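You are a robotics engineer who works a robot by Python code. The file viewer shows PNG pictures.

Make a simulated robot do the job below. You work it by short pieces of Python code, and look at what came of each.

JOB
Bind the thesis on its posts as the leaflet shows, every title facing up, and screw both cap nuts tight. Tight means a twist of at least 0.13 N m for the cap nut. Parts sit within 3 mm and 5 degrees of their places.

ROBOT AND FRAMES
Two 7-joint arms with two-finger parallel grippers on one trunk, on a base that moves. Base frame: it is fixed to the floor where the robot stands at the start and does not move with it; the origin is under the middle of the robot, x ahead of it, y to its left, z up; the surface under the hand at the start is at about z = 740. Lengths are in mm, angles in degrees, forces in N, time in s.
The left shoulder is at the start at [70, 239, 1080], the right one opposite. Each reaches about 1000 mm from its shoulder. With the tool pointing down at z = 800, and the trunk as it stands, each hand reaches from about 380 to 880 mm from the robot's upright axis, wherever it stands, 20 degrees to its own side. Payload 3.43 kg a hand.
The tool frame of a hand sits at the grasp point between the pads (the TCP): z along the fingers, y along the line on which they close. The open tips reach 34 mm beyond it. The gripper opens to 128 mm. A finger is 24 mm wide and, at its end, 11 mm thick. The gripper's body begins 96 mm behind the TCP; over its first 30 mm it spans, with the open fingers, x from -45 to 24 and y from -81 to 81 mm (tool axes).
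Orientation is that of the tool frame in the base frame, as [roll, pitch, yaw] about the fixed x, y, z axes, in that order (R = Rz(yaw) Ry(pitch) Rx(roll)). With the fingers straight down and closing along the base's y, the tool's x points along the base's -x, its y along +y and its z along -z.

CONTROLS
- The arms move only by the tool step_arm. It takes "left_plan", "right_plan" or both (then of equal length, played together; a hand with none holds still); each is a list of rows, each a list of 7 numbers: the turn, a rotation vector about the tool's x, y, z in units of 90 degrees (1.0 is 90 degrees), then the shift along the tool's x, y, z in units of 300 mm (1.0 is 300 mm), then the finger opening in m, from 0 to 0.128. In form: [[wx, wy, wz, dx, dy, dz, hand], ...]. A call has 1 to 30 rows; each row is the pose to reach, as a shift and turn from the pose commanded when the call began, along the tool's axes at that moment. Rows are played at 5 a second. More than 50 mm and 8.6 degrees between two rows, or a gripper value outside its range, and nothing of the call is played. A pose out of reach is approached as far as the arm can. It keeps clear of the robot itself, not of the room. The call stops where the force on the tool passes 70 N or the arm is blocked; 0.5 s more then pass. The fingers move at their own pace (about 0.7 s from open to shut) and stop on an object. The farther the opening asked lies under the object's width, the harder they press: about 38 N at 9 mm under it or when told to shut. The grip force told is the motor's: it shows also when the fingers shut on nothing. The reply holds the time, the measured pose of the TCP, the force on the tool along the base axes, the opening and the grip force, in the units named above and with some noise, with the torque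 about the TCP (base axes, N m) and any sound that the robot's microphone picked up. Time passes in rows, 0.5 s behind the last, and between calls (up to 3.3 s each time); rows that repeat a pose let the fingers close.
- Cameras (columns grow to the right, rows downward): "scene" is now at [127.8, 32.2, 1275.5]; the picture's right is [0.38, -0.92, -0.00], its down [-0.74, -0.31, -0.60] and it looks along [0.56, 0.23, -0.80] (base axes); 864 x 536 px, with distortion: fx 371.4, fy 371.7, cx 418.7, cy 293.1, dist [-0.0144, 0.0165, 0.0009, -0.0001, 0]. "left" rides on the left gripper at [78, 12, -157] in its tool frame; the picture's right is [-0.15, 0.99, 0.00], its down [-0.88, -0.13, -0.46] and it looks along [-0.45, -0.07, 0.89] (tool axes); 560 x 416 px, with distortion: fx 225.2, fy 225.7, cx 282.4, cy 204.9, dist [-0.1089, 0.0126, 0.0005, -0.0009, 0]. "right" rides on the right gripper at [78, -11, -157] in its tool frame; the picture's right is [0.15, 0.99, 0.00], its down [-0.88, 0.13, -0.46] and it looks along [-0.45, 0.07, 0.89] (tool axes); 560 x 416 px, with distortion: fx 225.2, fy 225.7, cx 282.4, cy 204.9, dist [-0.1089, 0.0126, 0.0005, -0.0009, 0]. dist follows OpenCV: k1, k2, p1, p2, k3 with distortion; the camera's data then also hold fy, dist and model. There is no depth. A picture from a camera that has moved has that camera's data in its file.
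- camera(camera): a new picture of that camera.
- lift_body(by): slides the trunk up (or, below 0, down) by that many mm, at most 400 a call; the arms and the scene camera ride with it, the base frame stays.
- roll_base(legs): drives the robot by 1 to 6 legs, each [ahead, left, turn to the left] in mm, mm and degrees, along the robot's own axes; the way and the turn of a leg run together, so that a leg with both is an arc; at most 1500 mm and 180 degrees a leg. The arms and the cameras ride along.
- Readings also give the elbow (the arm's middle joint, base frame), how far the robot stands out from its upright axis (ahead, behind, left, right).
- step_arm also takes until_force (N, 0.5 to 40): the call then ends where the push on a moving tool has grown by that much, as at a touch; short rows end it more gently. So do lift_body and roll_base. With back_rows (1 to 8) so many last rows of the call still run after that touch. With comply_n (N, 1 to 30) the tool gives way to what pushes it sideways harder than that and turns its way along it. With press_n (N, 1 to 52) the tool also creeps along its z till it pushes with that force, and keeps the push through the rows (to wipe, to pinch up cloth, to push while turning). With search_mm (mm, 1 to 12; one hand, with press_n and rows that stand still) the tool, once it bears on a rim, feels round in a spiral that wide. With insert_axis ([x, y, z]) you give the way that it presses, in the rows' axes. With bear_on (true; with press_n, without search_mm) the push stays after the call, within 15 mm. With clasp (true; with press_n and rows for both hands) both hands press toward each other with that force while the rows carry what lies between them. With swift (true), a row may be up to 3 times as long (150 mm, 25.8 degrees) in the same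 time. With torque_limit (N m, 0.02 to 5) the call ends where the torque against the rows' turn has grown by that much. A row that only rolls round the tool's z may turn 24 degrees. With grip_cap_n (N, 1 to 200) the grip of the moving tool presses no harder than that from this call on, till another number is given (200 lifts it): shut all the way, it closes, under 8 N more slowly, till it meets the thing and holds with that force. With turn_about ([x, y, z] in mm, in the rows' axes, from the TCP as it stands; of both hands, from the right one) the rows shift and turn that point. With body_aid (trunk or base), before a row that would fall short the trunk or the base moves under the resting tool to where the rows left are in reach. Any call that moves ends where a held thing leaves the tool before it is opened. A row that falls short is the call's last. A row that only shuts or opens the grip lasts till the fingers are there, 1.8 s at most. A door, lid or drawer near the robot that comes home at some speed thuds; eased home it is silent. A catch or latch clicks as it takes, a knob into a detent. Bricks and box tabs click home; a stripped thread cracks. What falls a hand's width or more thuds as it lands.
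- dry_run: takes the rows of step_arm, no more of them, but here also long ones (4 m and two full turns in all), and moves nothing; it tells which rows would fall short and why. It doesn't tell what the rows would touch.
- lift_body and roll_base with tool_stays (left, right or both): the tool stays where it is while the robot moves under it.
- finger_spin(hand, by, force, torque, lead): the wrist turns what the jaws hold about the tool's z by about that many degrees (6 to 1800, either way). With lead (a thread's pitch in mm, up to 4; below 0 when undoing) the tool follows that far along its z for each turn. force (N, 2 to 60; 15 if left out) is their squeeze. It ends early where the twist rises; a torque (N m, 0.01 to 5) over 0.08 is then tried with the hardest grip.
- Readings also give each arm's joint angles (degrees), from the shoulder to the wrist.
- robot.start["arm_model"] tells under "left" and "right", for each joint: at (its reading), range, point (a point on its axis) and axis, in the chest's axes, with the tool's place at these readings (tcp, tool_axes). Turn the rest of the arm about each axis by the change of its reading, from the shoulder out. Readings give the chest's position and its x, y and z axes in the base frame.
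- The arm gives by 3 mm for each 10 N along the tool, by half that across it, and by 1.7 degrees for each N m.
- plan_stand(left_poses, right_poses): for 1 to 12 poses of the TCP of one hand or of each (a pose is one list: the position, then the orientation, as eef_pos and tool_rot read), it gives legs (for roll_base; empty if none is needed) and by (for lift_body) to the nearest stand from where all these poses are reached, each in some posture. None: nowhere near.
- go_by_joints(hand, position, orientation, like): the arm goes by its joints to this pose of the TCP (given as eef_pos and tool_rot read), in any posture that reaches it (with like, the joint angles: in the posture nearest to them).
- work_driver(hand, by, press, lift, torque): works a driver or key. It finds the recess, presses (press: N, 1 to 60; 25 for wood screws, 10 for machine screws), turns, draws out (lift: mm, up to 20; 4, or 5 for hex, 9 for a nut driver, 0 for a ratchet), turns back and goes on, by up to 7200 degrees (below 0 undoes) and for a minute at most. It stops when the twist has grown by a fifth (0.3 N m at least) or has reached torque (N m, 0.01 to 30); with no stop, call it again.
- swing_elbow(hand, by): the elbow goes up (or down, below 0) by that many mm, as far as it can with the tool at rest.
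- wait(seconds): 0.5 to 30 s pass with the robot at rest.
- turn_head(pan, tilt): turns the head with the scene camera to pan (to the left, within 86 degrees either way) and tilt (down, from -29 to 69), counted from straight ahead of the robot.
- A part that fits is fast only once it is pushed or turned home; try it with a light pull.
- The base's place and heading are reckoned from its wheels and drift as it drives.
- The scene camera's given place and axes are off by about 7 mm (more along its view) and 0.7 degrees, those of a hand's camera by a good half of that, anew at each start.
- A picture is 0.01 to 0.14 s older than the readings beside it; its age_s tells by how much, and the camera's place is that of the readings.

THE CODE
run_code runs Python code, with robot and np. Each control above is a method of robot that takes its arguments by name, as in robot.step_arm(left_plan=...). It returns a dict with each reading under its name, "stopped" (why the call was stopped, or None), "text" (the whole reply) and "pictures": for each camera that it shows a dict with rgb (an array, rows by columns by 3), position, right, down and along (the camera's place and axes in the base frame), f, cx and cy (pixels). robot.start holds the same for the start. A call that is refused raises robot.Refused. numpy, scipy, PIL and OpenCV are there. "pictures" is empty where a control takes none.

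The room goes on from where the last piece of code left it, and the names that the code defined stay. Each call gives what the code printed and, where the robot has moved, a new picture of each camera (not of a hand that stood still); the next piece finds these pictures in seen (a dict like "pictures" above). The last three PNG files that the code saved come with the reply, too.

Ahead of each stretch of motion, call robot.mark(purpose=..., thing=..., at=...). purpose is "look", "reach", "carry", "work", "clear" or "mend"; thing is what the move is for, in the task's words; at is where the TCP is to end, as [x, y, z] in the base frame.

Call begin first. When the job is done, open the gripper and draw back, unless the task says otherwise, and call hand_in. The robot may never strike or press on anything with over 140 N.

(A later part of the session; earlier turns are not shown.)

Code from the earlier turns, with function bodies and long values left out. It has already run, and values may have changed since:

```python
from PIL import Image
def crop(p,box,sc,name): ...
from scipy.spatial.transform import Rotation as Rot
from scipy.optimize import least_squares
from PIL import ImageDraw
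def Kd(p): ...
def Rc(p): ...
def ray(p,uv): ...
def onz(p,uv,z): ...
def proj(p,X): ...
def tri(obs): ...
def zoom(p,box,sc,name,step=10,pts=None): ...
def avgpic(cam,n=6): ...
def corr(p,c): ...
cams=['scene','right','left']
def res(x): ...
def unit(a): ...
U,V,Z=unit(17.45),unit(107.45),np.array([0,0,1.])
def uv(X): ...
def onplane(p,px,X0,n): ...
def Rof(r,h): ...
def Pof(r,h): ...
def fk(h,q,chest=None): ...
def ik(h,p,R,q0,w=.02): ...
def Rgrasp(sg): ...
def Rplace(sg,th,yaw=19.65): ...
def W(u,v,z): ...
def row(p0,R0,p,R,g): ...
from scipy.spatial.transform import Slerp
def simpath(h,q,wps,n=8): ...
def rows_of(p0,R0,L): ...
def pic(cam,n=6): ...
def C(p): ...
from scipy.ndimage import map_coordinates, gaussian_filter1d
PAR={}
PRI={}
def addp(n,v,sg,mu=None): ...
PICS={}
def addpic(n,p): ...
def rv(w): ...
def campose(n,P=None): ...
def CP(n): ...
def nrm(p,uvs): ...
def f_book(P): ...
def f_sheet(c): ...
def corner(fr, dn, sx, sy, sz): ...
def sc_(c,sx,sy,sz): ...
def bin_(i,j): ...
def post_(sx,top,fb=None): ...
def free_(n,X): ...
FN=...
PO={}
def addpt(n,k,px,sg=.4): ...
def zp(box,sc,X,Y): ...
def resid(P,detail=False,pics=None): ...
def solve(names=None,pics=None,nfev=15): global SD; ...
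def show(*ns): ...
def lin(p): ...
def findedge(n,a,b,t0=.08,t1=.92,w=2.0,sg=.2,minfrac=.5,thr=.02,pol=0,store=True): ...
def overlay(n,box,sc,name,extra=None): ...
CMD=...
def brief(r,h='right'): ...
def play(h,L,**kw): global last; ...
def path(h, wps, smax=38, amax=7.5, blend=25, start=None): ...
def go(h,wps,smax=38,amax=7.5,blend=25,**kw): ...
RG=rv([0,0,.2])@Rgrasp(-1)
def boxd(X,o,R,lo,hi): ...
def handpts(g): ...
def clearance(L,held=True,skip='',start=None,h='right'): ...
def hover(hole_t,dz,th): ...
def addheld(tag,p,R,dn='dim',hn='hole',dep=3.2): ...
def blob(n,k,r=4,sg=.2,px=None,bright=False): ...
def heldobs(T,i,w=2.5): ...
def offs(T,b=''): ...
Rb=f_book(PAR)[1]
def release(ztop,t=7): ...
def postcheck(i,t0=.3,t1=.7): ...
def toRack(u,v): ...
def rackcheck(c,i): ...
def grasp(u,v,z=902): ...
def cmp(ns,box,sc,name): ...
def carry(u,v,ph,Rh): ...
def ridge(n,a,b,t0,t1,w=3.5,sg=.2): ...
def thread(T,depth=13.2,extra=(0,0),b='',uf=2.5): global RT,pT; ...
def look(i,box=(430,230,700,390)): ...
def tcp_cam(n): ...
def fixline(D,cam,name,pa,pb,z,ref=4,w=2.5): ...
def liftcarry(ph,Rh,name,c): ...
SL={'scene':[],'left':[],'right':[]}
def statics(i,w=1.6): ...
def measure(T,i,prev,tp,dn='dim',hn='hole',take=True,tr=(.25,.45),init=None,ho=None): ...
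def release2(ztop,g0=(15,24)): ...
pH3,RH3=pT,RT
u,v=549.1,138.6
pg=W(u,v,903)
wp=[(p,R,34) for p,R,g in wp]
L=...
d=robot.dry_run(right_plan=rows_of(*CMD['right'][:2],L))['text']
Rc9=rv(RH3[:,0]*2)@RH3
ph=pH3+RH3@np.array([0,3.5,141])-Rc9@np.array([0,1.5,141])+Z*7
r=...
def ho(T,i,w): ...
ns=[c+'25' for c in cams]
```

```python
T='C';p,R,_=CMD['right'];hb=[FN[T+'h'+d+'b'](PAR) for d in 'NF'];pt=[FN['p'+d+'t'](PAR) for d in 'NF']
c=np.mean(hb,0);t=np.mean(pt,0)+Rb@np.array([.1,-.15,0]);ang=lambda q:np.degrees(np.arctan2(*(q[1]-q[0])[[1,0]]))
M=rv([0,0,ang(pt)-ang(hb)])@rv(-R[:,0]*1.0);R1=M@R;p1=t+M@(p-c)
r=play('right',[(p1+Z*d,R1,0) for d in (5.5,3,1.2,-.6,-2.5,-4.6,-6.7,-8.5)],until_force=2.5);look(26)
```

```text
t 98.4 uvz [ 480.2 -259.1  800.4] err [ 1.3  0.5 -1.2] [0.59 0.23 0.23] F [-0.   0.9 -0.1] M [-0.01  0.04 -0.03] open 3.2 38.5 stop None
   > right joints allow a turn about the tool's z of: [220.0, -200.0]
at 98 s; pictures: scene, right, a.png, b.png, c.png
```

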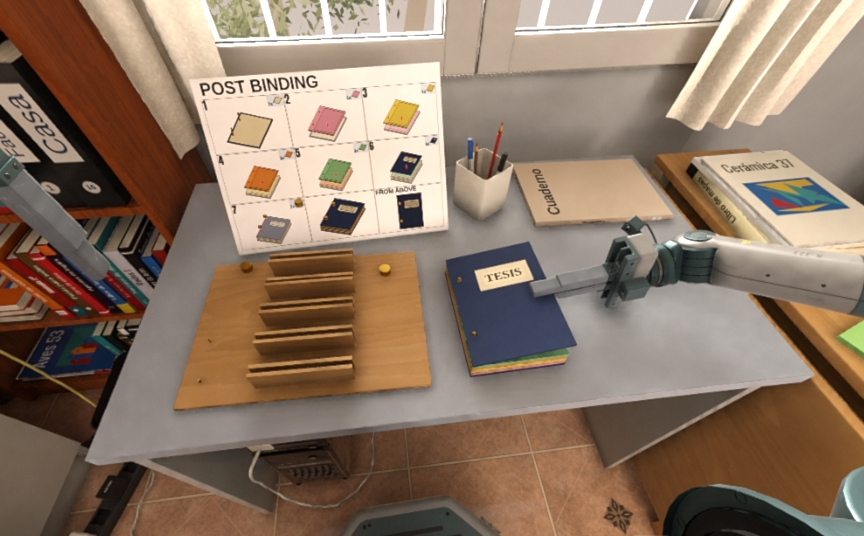

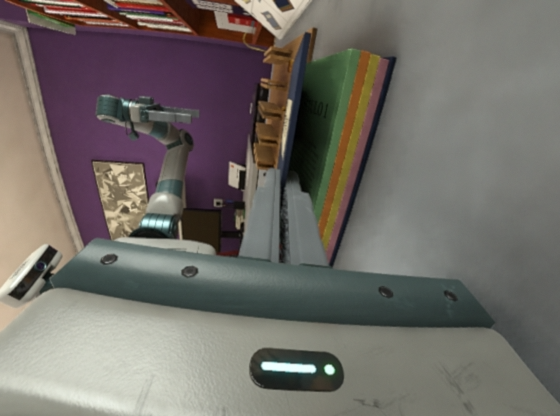

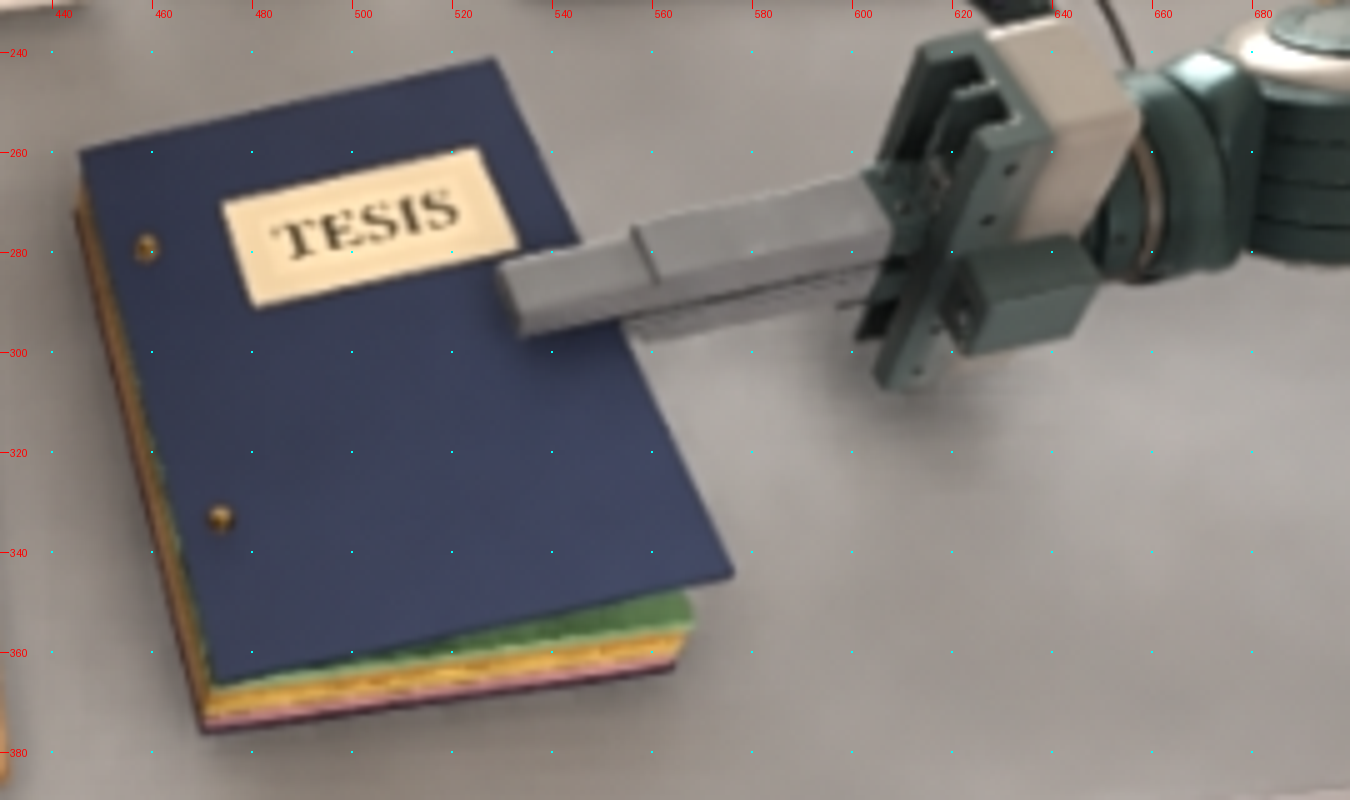

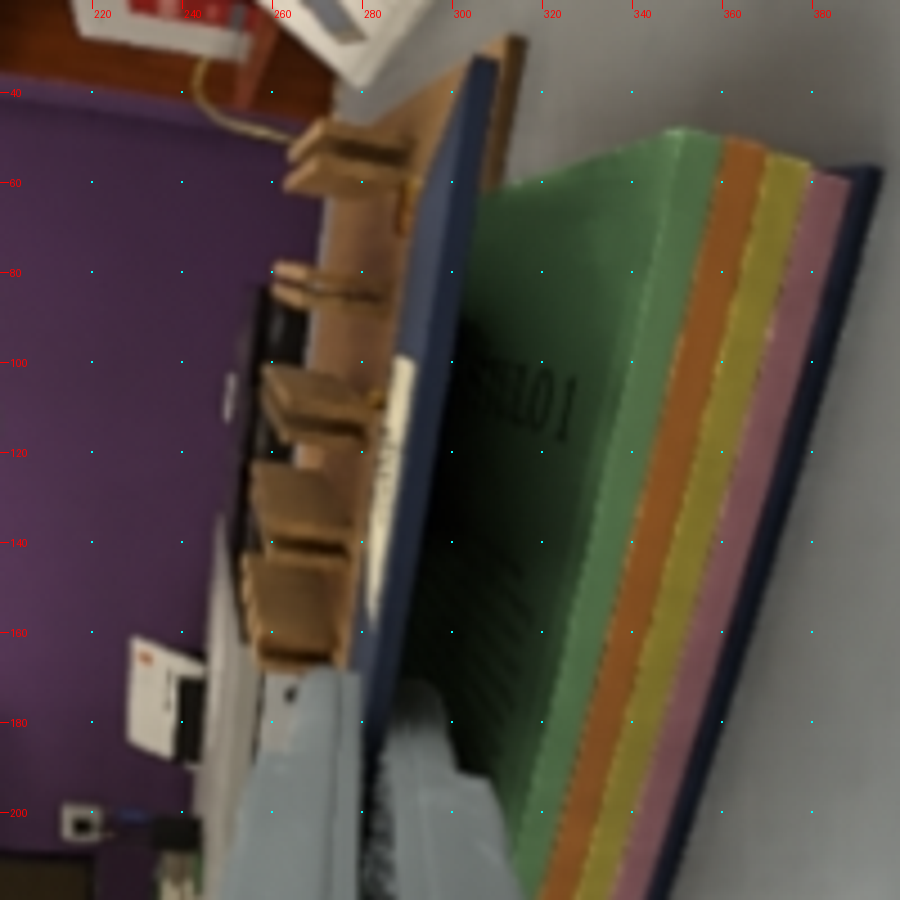

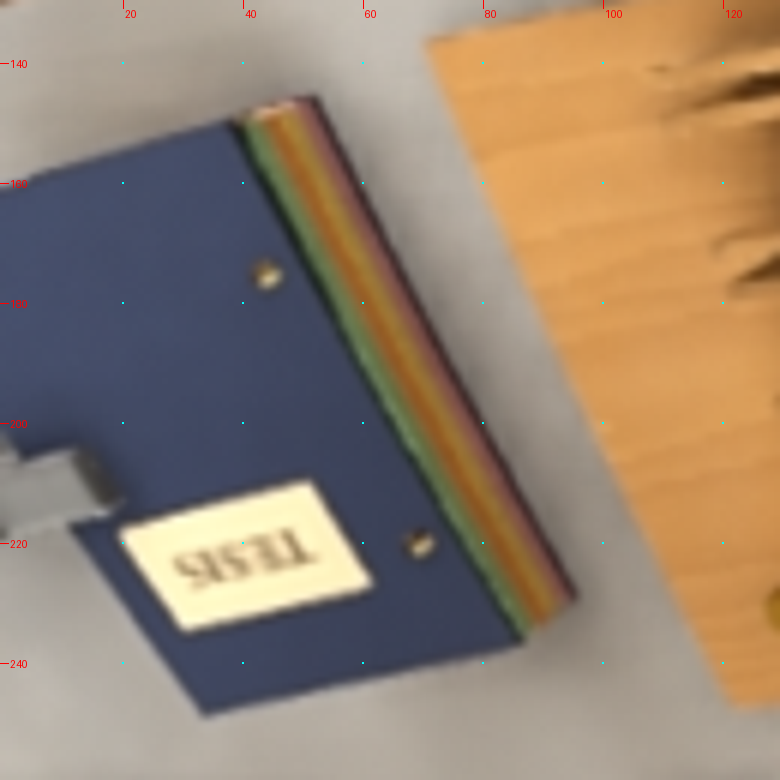

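```python
L=release2(773.3,(14,14))
robot.mark(purpose='clear',thing='front cover',at=L[-1][0].tolist())
r=play('right',L);look(27,(230,230,600,390))
zoom(PICS['scene27'],(225,240,495,350),5.5,'a.png');zoom(PICS['right27'],(205,40,275,190),8,'b.png');zoom(PICS['left27'],(30,160,270,260),6,'c.png')
```

```text
[np.float64(778.0), np.float64(778.0), np.float64(777.5), np.float64(777.2), np.float64(777.4), np.float64(777.6), np.float64(777.8), np.float64(783.1), np.float64(796.6)]
t 101.0 uvz [ 481.  -308.6  836.7] err [-0.1 -1.2 -2.3] [-0.    0.    0.13] F [-0.  -0.4 -0.2] M [-0.01  0.01  0.  ] open 34.5 0.1 stop None
   > right joints allow a turn about the tool's z of: [170.0, -180.0]
at 101 s; pictures: scene, right, a.png, b.png, c.png
```

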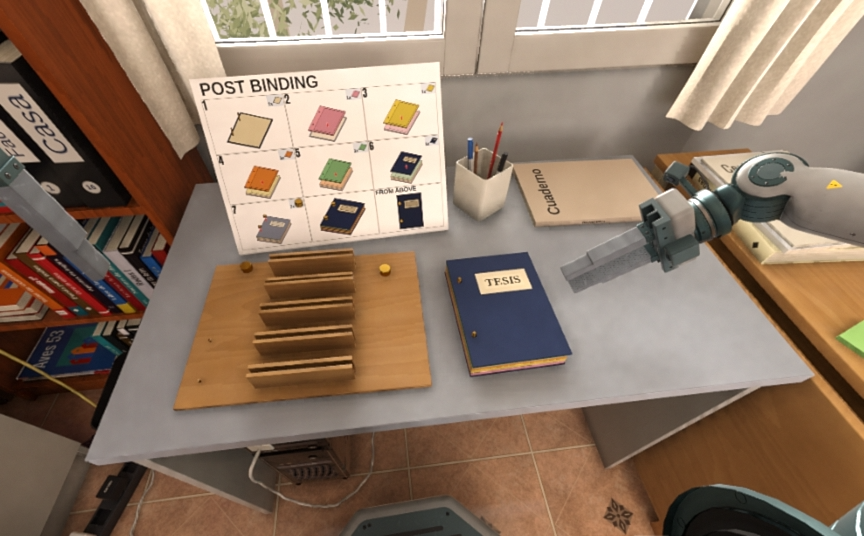

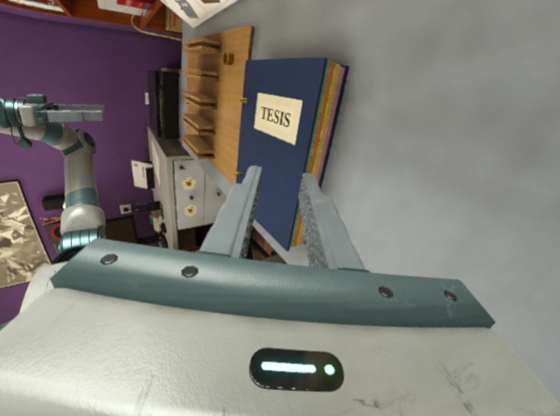

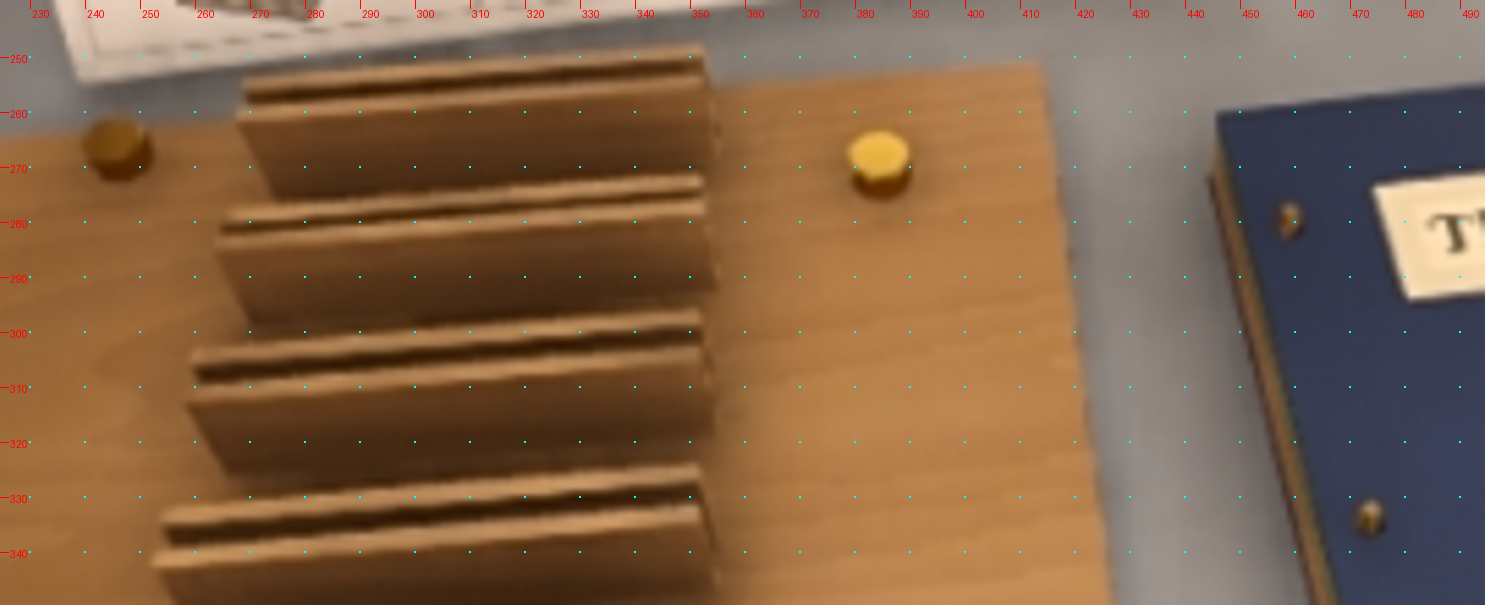

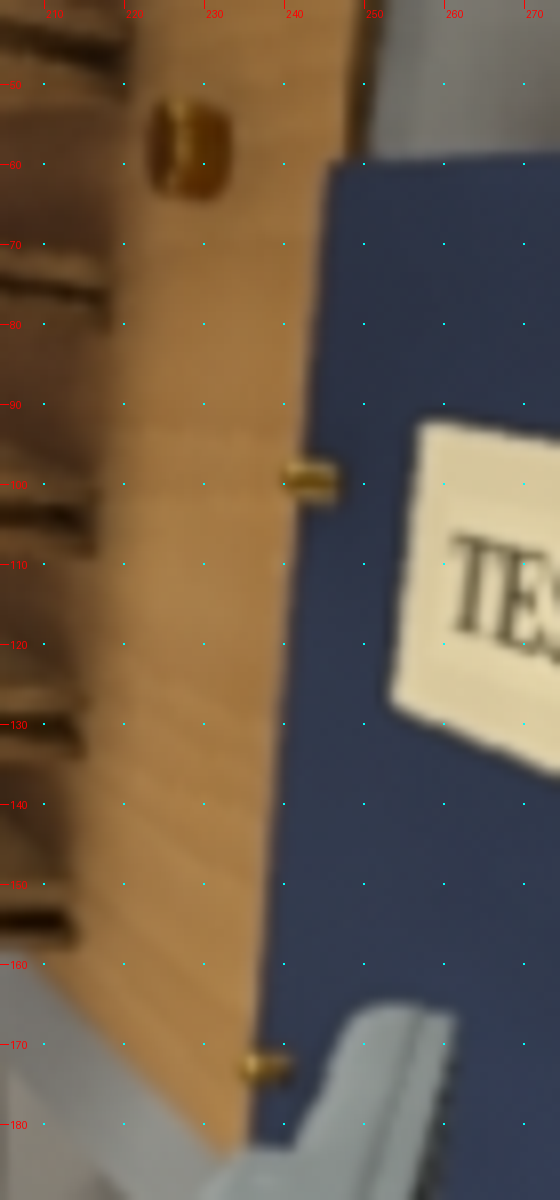

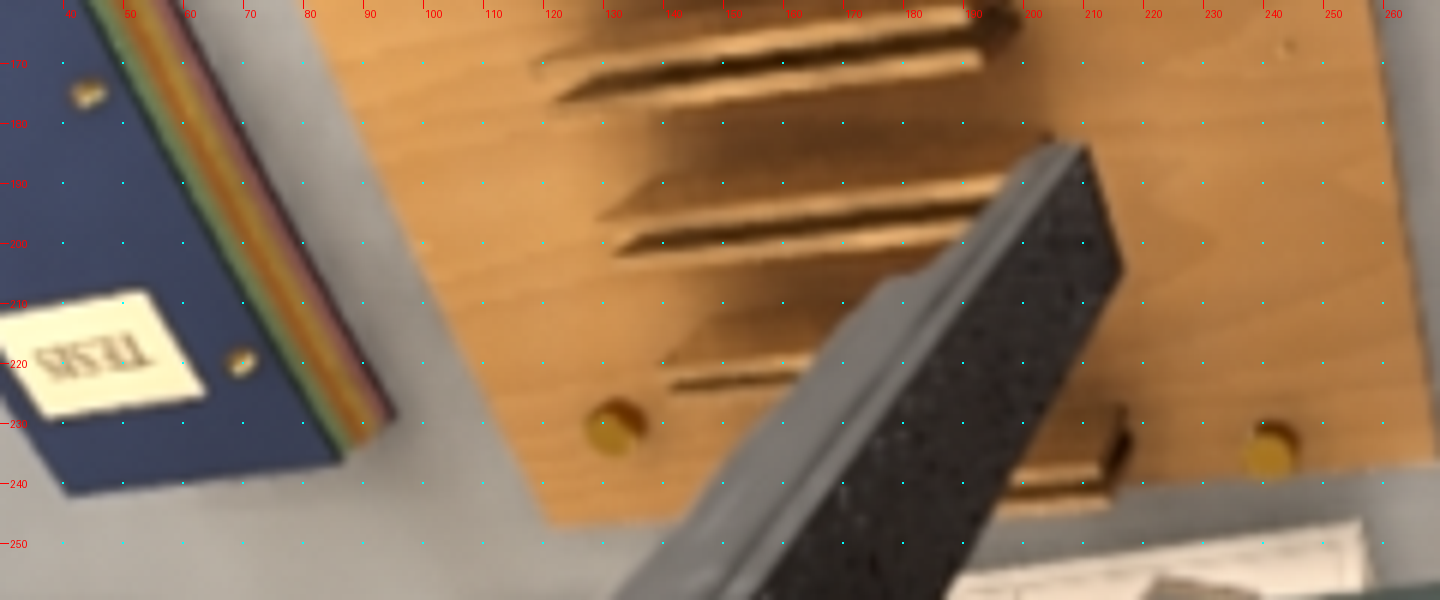

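```python
for c in cams: PAR['d_'+c+'27']=PAR['d_'+c+'25'].copy()
XR,e=tri([(CP('scene27'),(384.1,267.7)),(CP('left27'),(130.8,231.7)),(CP('right27'),(225.5,57.9)),(CP('right1'),PO[('right1','nutR')][2])]);print(uv(XR),e)
XL,e=tri([(CP('scene27'),zp((225,240),5.5,114,139)),(CP('left27'),zp((30,160),6,1270,458)),(CP('left0'),(327.5,172.8)),(CP('right7'),zp((200,20),4,425,136))]);print(uv(XL),e)
an=np.linspace(0,2*np.pi,72,endpoint=False)
def cylpts(x,ax=None):
    c=np.c_[np.cos(an),np.sin(an),0*an]*x[4]+x[:3];return np.r_[c,c-Z*x[3]]
def cylfit(x0,ns,sg0=(5,5,5,3,1),w=1.5,masks={},its=4,name=None,sc=12,half=14):
    x0=np.array(x0,float);x=x0.copy();da=np.linspace(0,2*np.pi,48,endpoint=False);D=np.c_[np.cos(da),np.sin(da)];cps={n:CP(n) for n in ns}
    for it in range(its):
        ob={}
        for n in ns:
            q=proj(cps[n],cylpts(x));s_=q@D.T;b=q[s_.argmax(0)];ss=np.arange(-w-1,w+1.01,.1);G=b[:,None]+D[:,None]*ss[None,:,None];img=lin(PICS[n])
            pr=np.stack([map_coordinates(img[...,c],[G[...,1],G[...,0]],order=3) for c in range(3)],-1)
            g=np.linalg.norm(gaussian_filter1d(pr,4,axis=1,order=1)*10,axis=2);m=np.abs(ss)<=w;i=g[:,m].argmax(1);ok=(i>0)&(i<m.sum()-1)&(g[:,m].max(1)>.03)
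            e=b+D*ss[m][i][:,None]
            if n in masks: ok&=masks[n](e,D)
            ob[n]=(e[ok],D[ok])
        def f(x): return np.concatenate([((proj(cps[n],cylpts(x))@d.T).max(0)-(e*d).sum(1))/.6 for n,(e,d) in ob.items() if len(e)]+[(x-x0)/np.array(sg0)])
        x=least_squares(f,x,loss='soft_l1',f_scale=.7).x
    ims=[]
    for n in ns:
        q=proj(cps[n],cylpts(x));e,d=ob[n];rs=(q@d.T).max(0)-(e*d).sum(1);print(n,len(e),rs.std().round(2),np.linalg.lstsq(np.c_[d,np.ones(len(d))],rs,rcond=None)[0].round(2))
        c=q.mean(0).round().astype(int);box=(c[0]-half,c[1]-half,c[0]+half,c[1]+half)
        im=Image.fromarray(PICS[n]['rgb']).crop(box).resize((2*half*sc,)*2,Image.BICUBIC);dr=ImageDraw.Draw(im)
        for P_,col in ((q[::2],'cyan'),(e,'red')):
            for a in (P_+.5-box[:2])*sc: dr.rectangle([a[0]-1,a[1]-1,a[0],a[1]],fill=col)
        ims.append(np.array(im))
    if name: Image.fromarray(np.hstack(ims)).save(name)
    print(uv(x[:3]),x[3:].round(2));return x
NR=cylfit([*XR,12,10],['scene27','left27','right27','right1'],name='a.png')
NL=cylfit([*XL,NR[3],NR[4]],['scene27','left27','left0'],(5,5,5,.1,.1),name='b.png')
print([uv(FN[k](PAR)) for k in ('pNt','pFt')])
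```

```text
[583.   11.6 761.6] [array([0.3, 0.3]), array([0.1, 0.4]), array([-0.2, -0. ]), array([ 0.1, -0.2])]
[616.1 267.9 760.1] [array([0.3, 0.3]), array([0.1, 0.2]), array([0. , 0.3]), array([-0.4, -0.5])]
scene27 48 0.09 [ 0.07  0.05 -0.11]
left27 48 0.16 [0.02 0.11 0.07]
right27 48 0.25 [0.02 0.02 0.1 ]
right1 36 0.18 [ 0.11  0.07 -0.03]
[583.   11.6 762.7] [12.4   9.53]
scene27 48 0.24 [ 0.09 -0.08  0.06]
left27 46 0.42 [ 0.01 -0.01  0.04]
left0 35 0.46 [ 0.06 -0.31  0.16]
[615.3 268.3 762.2] [12.39  9.38]
[array([ 418.2, -120.5,  785.4]), array([ 527.7, -115.2,  785.4])]
at 101 s; pictures: a.png, b.png
```

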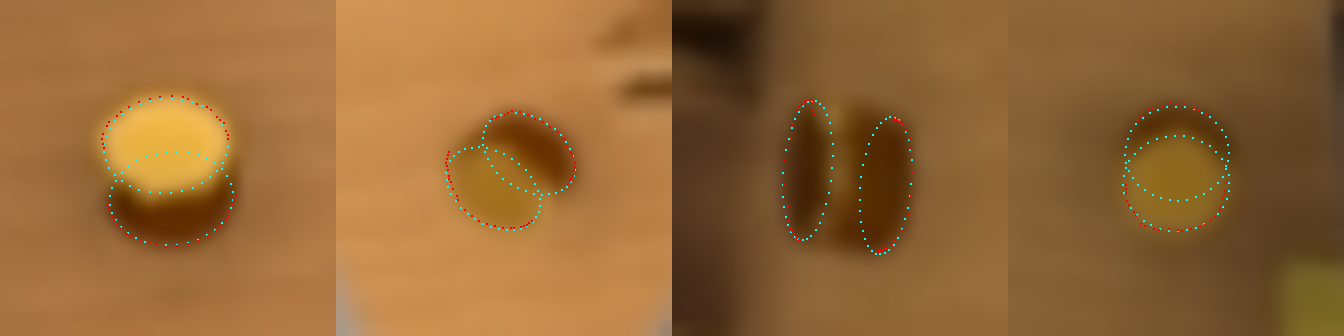

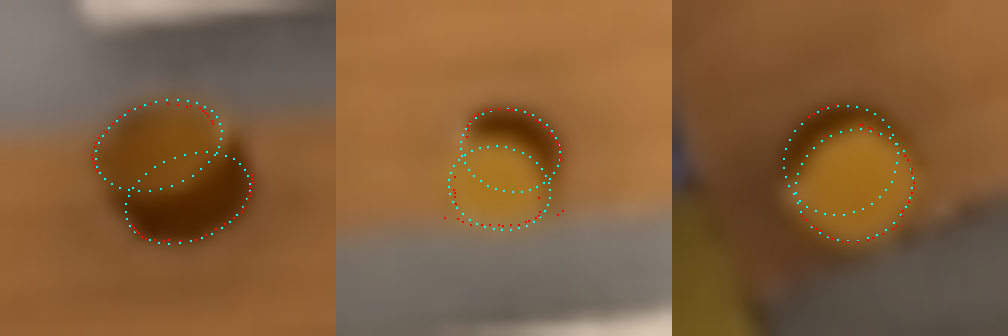

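```python
CMD['right'][0]=CMD['right'][0]+W(.3,0,-.8)
RN=np.array([-U,V,-Z]).T
p,R,_=CMD['right'];Rm=Slerp([0,1],Rot.from_matrix([R,RN]))
wp=[(W(515,-215,900),Rm(.45).as_matrix(),34),(W(583,0,880),RN,34),(W(583,11.6,822),RN,34)]
clearance(path('right',wp,smax=44,amax=8.2),held=False)
print(robot.dry_run(right_plan=rows_of(p,R,wp+[(W(583,11.6,787),RN,34),(W(528,-115,850),RN,34),(W(528,-115,815),RN,34),(W(615,268,860),RN,34),(W(615,268,787),RN,34),(W(418,-120,815),RN,34)]))['text'])
robot.mark(purpose='reach',thing='first cap nut',at=W(583,11.6,787).tolist())
r=go('right',wp,smax=44,amax=8.2);print(r['right_joint angles'])
for c in cams: addpic(c+'28',pic(c))
def tcperr(n):
    p,R=tcp_cam(n);print('tcp by camera',uv(p),'err',uv(p-CMD['right'][0]),(np.degrees(Rot.from_matrix(R@CMD['right'][1].T).as_rotvec())@np.array([U,V,Z]).T).round(2));return p,R
tcperr('right28')
N1=cylfit(NR,['right28'],(5,5,.01,.3,.5),w=2.5,name='a.png',half=20)
```

```text
25 {'table': (48.0, 24), 'posts': (69.3, 14), 'cup': (52.2, 15), 'leaf': (109.1, 24)}
every row is in reach
t 107.2 uvz [582.9  11.3 824.8] err [-0.1 -0.3  2.8] [-0.    0.2   0.25] F [-0.1 -0.6 -0.2] M [ 0.05 -0.02 -0.02] open 34.5 0.1 stop None
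   > right joints allow a turn about the tool's z of: [270.0, -70.0]
[86.1, 18.4, -86.6, 98.1, -93.4, 92.6, -97.9]
tcp by camera [582.6  13.  823.4] err [-0.4  1.4  1.4] [0.21 0.09 0.13]
right28 40 0.92 [-0.   -0.33  0.21]
[583.3  13.  762.7] [12.32  9.85]
at 107 s; pictures: scene, right, a.png
```

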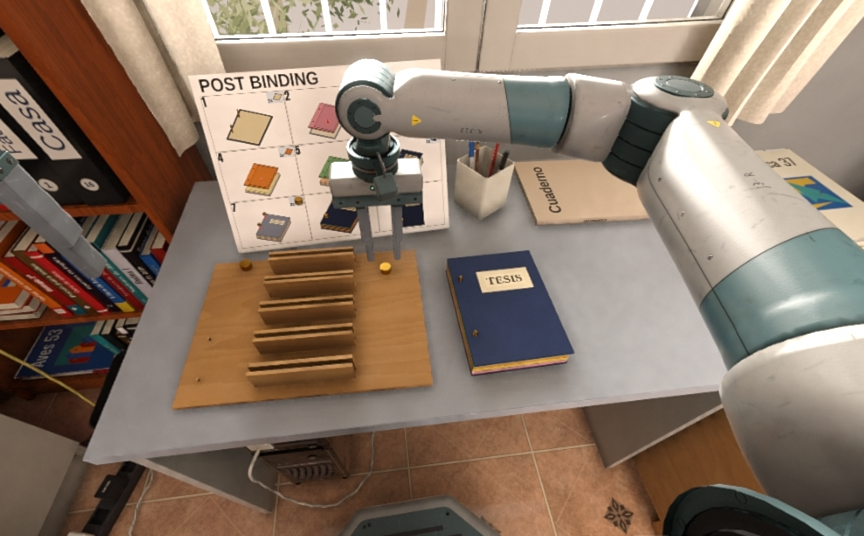

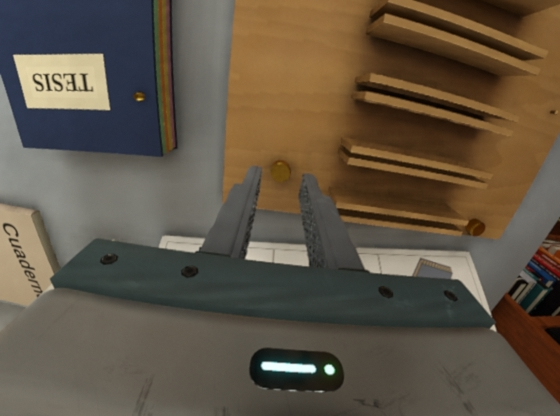

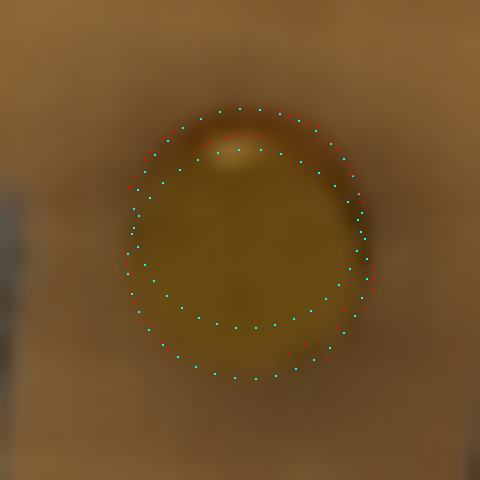

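```python
for c in ('scene','left'): PRI['d_'+c+'28']=(PAR['d_'+c+'25'].copy(),PRI['d_'+c+'28'][1])
def statics2(i):
    for cam in ('scene','left'):
        n=cam+str(i);PAR['d_'+n]=PAR['d_'+cam+'25'].copy();PRI['d_'+n]=(PAR['d_'+n].copy(),PRI['d_'+n][1])
        for a,b in SL[cam]: findedge(n,a,b,0,1,w=1.6,sg=.15)
    solve(['d_scene%s'%i,'d_left%s'%i],['scene%s'%i,'left%s'%i])
statics2(28)
p,R=tcp_cam('right28');tips=[p+R@np.array([x,s*(17.2+t),34]) for x in(-12,12) for s in(-1,1) for t in(0,11)]
overlay('scene28',(355,225,420,285),13,'a.png',tips);overlay('left28',(85,210,150,265),13,'b.png',tips);overlay('right28',(230,150,335,225),9,'c.png',tips)
```

```text
chi2 37.4 n 14 it 2
at 107 s; pictures: a.png, b.png, c.png
```

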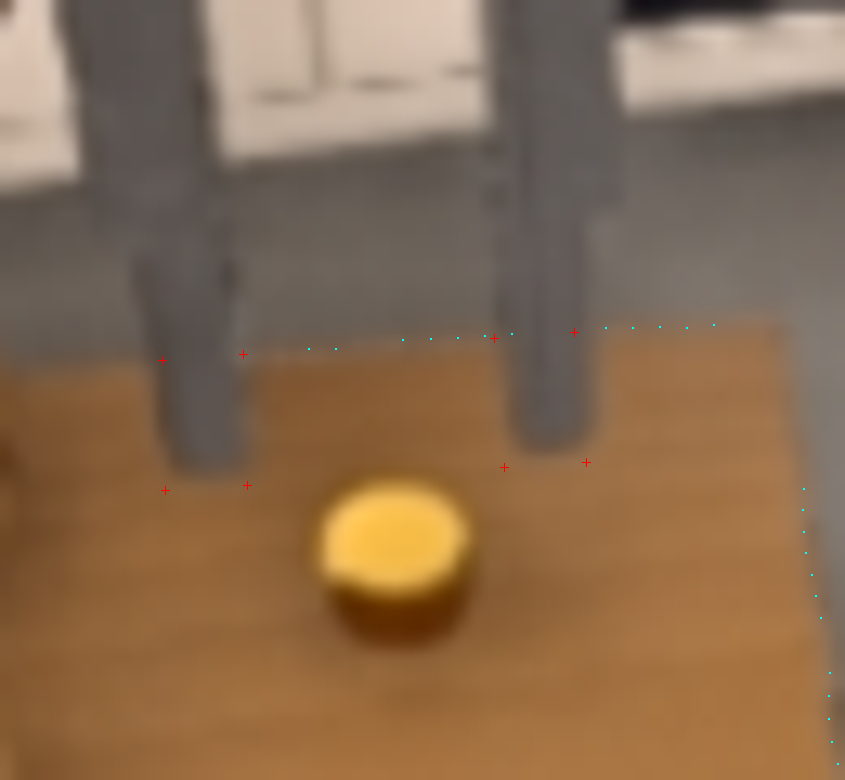

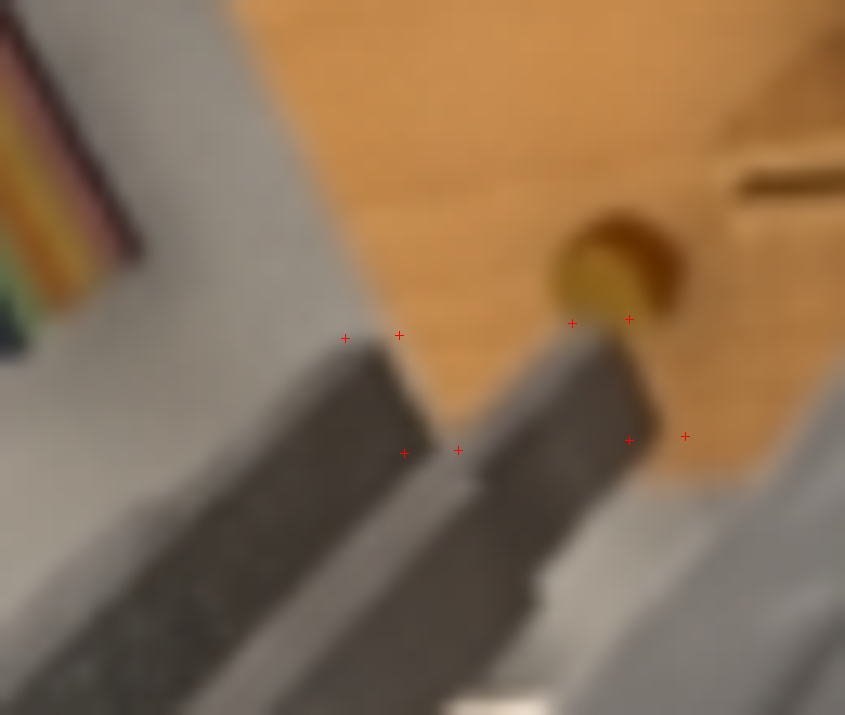

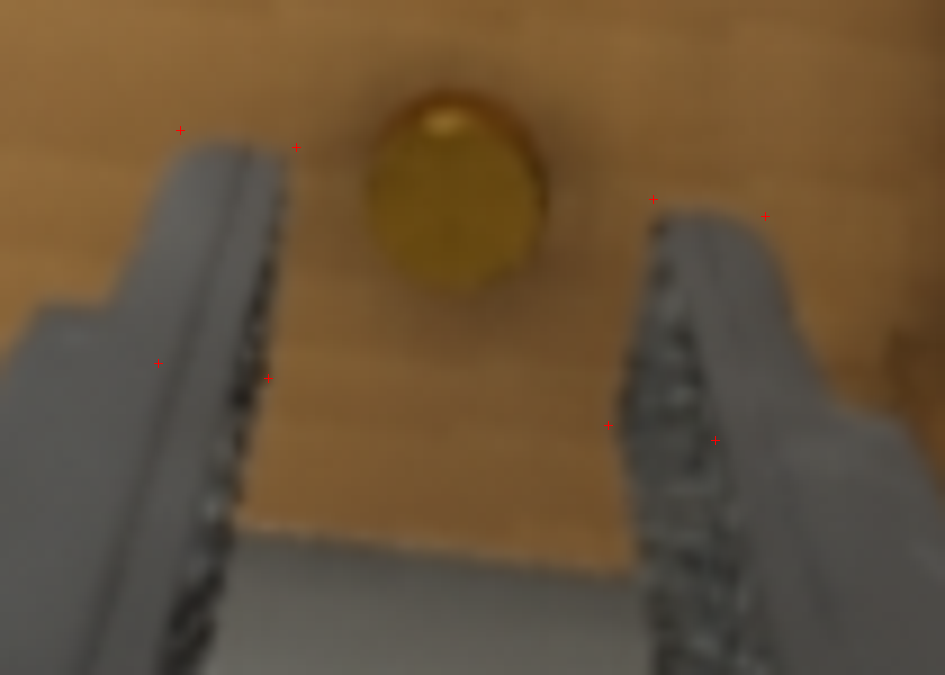

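```python
def nutgrip(pg):
    p=CMD['right'][0]
    L=[(pg+Z*d,RN,g) for d,g in ((28,34),(14,31),(4,28),(0,28),(0,10),(0,0),(0,0),(0,0))]
    return play('right',L,grip_cap_n=13)
pg=W(583.3,11.5,784.7);r=nutgrip(pg);print(r.get('right_mean force'))
for c in cams: addpic(c+'29',pic(c))
tcperr('right29')
PF=FN['pFt'](PAR);PN=FN['pNt'](PAR)
if 15<r['right_opening']<21:
    top=np.r_[PF[:2],846]+W(0,-1,0)
    robot.mark(purpose='carry',thing='first cap nut',at=np.r_[PF[:2],818].tolist())
    r=go('right',[(pg+Z*55,RN,0),(top+Z*8,RN,0),(top,RN,0)],smax=32,blend=18)
    for c in cams: addpic(c+'30',pic(c))
    statics2(30);tcperr('right30')
cmp(['right29','right30'],(235,140,330,225),8,'a.png');overlay('scene30',(430,235,495,295),12,'b.png',[PF]);overlay('left30',(25,195,90,255),12,'c.png',[PF])
```

```text
t 110.0 uvz [581.   11.  784.9] err [-2.3 -0.5  0.2] [0.1  0.1  0.25] F [-0.1  0.3  0.2] M [ 0.02 -0.02  0.  ] open 19.2 10.7 stop None
   > right joints allow a turn about the tool's z of: [270.0, -70.0]
[-0.1, 0.27, 0.28]
tcp by camera [581.1  11.8 786.5] err [-2.2  0.3  1.8] [ 0.27 -0.06  0.21]
t 112.2 uvz [ 525.2 -117.4  845.8] err [-2.5 -1.2 -0.2] [0.2  0.   0.25] F [ 0.6  0.5 -1. ] M [-0.03 -0.    0.  ] open 19.2 9.8 stop None
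   > right joints allow a turn about the tool's z of: [270.0, -70.0]
chi2 32.0 n 14 it 2
tcp by camera [ 525.6 -116.8  845.5] err [-2.1 -0.6 -0.5] [ 0.3  -0.04  0.26]
at 112 s; pictures: scene, right, a.png, b.png, c.png
```

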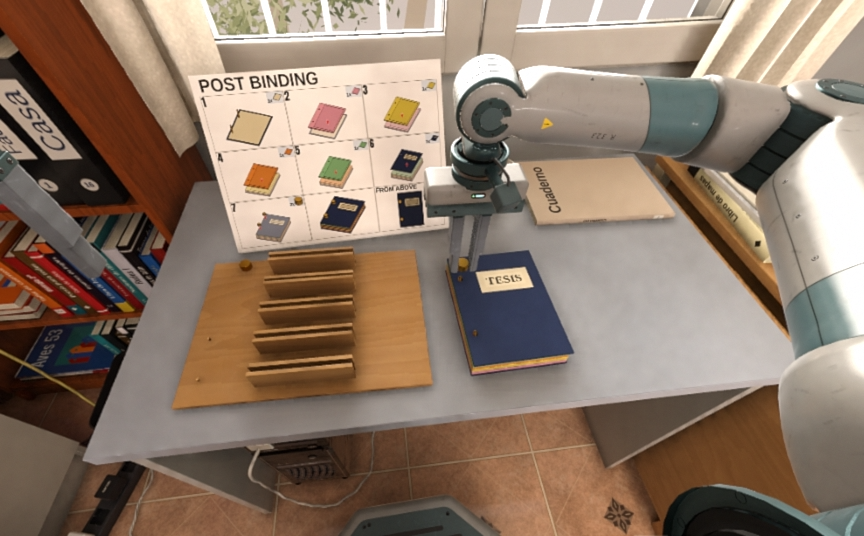

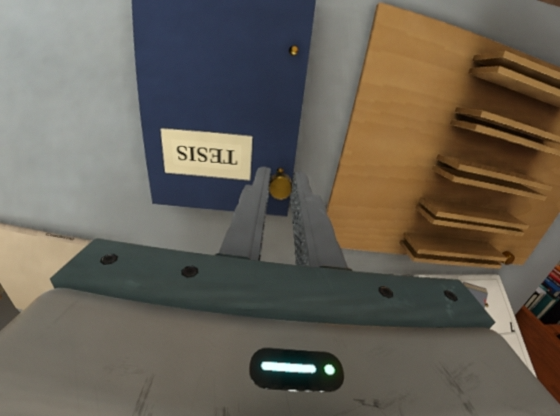

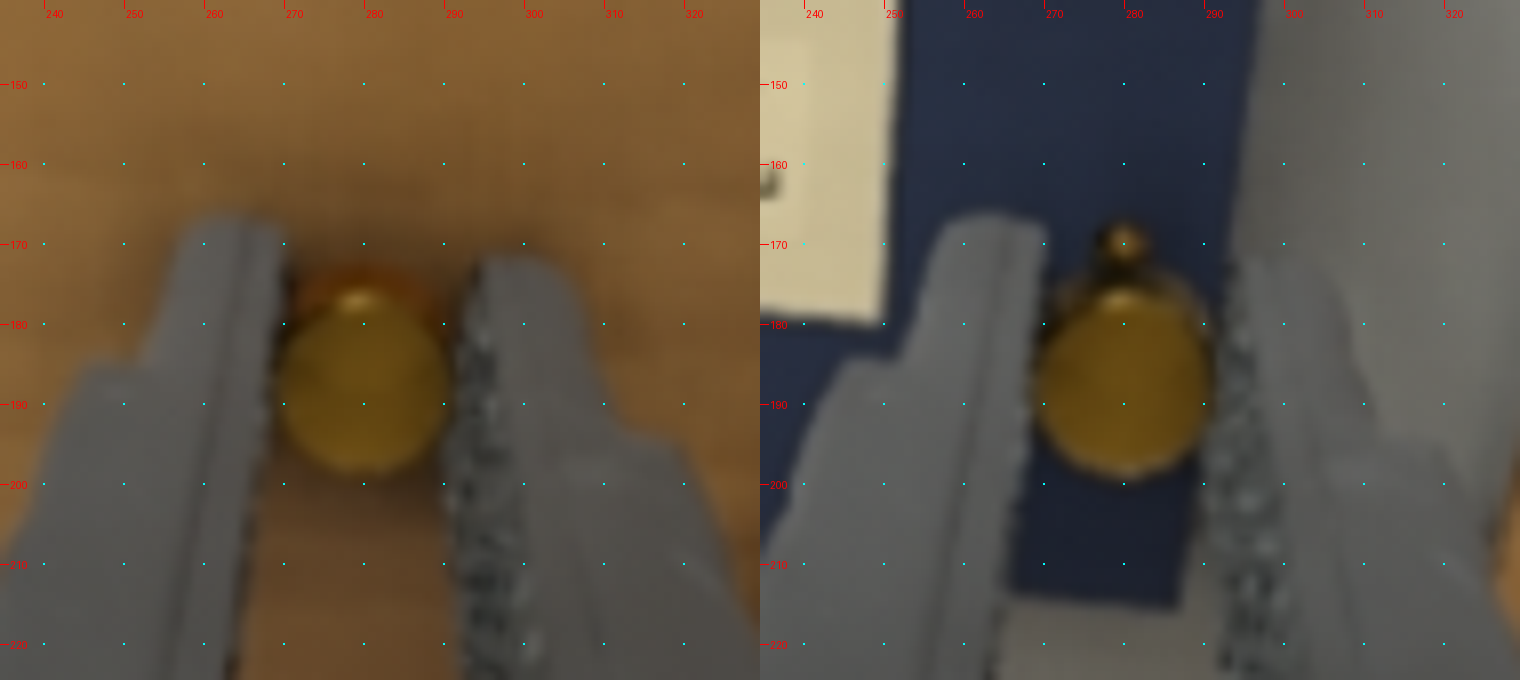

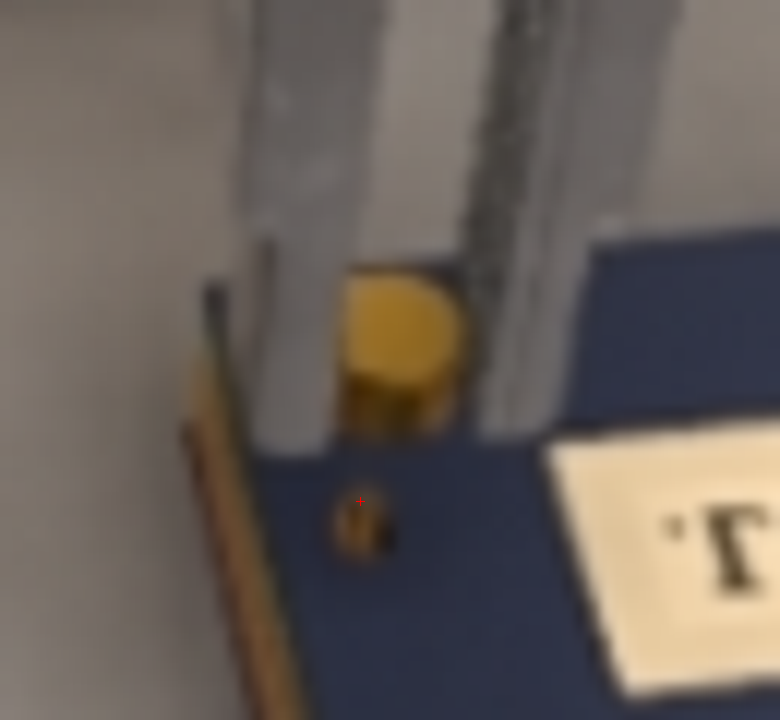

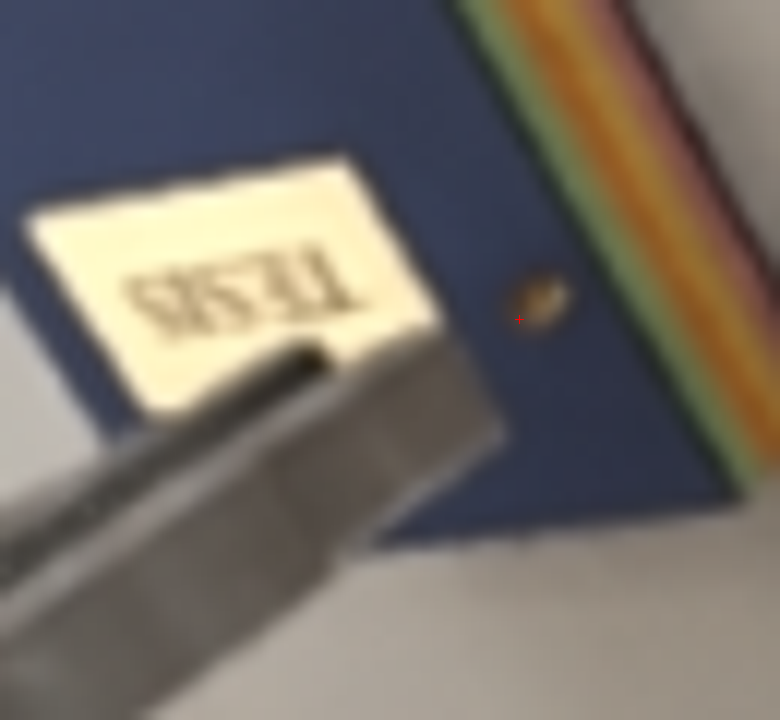

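```python
def topcircle(n,c0,r0=10.8,a0=-30,a1=210,w=2):
    img=lin(PICS[n]);c=np.array(c0,float);th=np.radians(np.linspace(a0,a1,40));D=np.c_[np.cos(th),np.sin(th)]
    for it in range(3):
        ss=np.arange(r0-w-1,r0+w+1.01,.1);G=c+D[:,None]*ss[None,:,None];y=img[...,0]-img[...,2]
        g=-gaussian_filter1d(map_coordinates(y,[G[...,1],G[...,0]],order=3),4,axis=1,order=1);m=np.abs(ss-r0)<=w;e=c+D*ss[m][g[:,m].argmax(1)][:,None]
        x=least_squares(lambda x:np.linalg.norm(e-x[:2],axis=1)-x[2],[*c,r0],loss='soft_l1',f_scale=.3).x;c=x[:2]
    return x
c29=topcircle('right29',(279.9,188.3));c30=topcircle('right30',(279.9,188.3));print(c29,c30)
X29=onz(CP('right29'),c29[:2],762.6);o,R=campose('right29');xc=(X29-o)@R;o,R=campose('right30');X30=o+R@xc;print('nut',uv(X29),uv(X30))
p,R=tcp_cam('right30');print('in tool',(X30-p)@R)
X,e=tri([(CP('right30'),c30[:2]),(CP('scene30'),(462.7,261.8))]);print(uv(X),e,proj(CP('scene30'),X30))
print('post',uv(PF),proj(CP('right30'),[PF,PF-Z*9,PN,PN-Z*9]),uv(onz(CP('right30'),(279.5,172.3),785.4)))
overlay('right30',(265,160,295,205),20,'a.png',np.r_[cylpts(np.r_[PF,9,2.5])[::9],cylpts(np.r_[X30,12.2,9.6])[::6]])
overlay('right30',(280,35,310,65),20,'b.png',cylpts(np.r_[PN,9,2.5])[::9])
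overlay('right28',(125,82,155,112),20,'c.png',cylpts(np.r_[PF,9,2.5])[::9])
```

```text
[280.03185116 187.48967985  10.98249141] [279.93775035 187.94933775  10.89390582]
nut [582.4  11.9 762.6] [ 526.9 -116.7  821.6]
in tool [-1.29236682  0.00769935 23.94412467]
[ 526.6 -116.7  823.4] [array([0.1, 0.1]), array([0., 0.])] [[462.5818889  262.46074116]]
post [ 527.7 -115.2  785.4] [[281.40666088 174.44366385]
 [281.37398049 171.54477258]
 [295.66712639  47.95568519]
 [295.01493736  49.90946922]] [ 525.8 -117.4  785.4]
at 112 s; pictures: a.png, b.png, c.png
```

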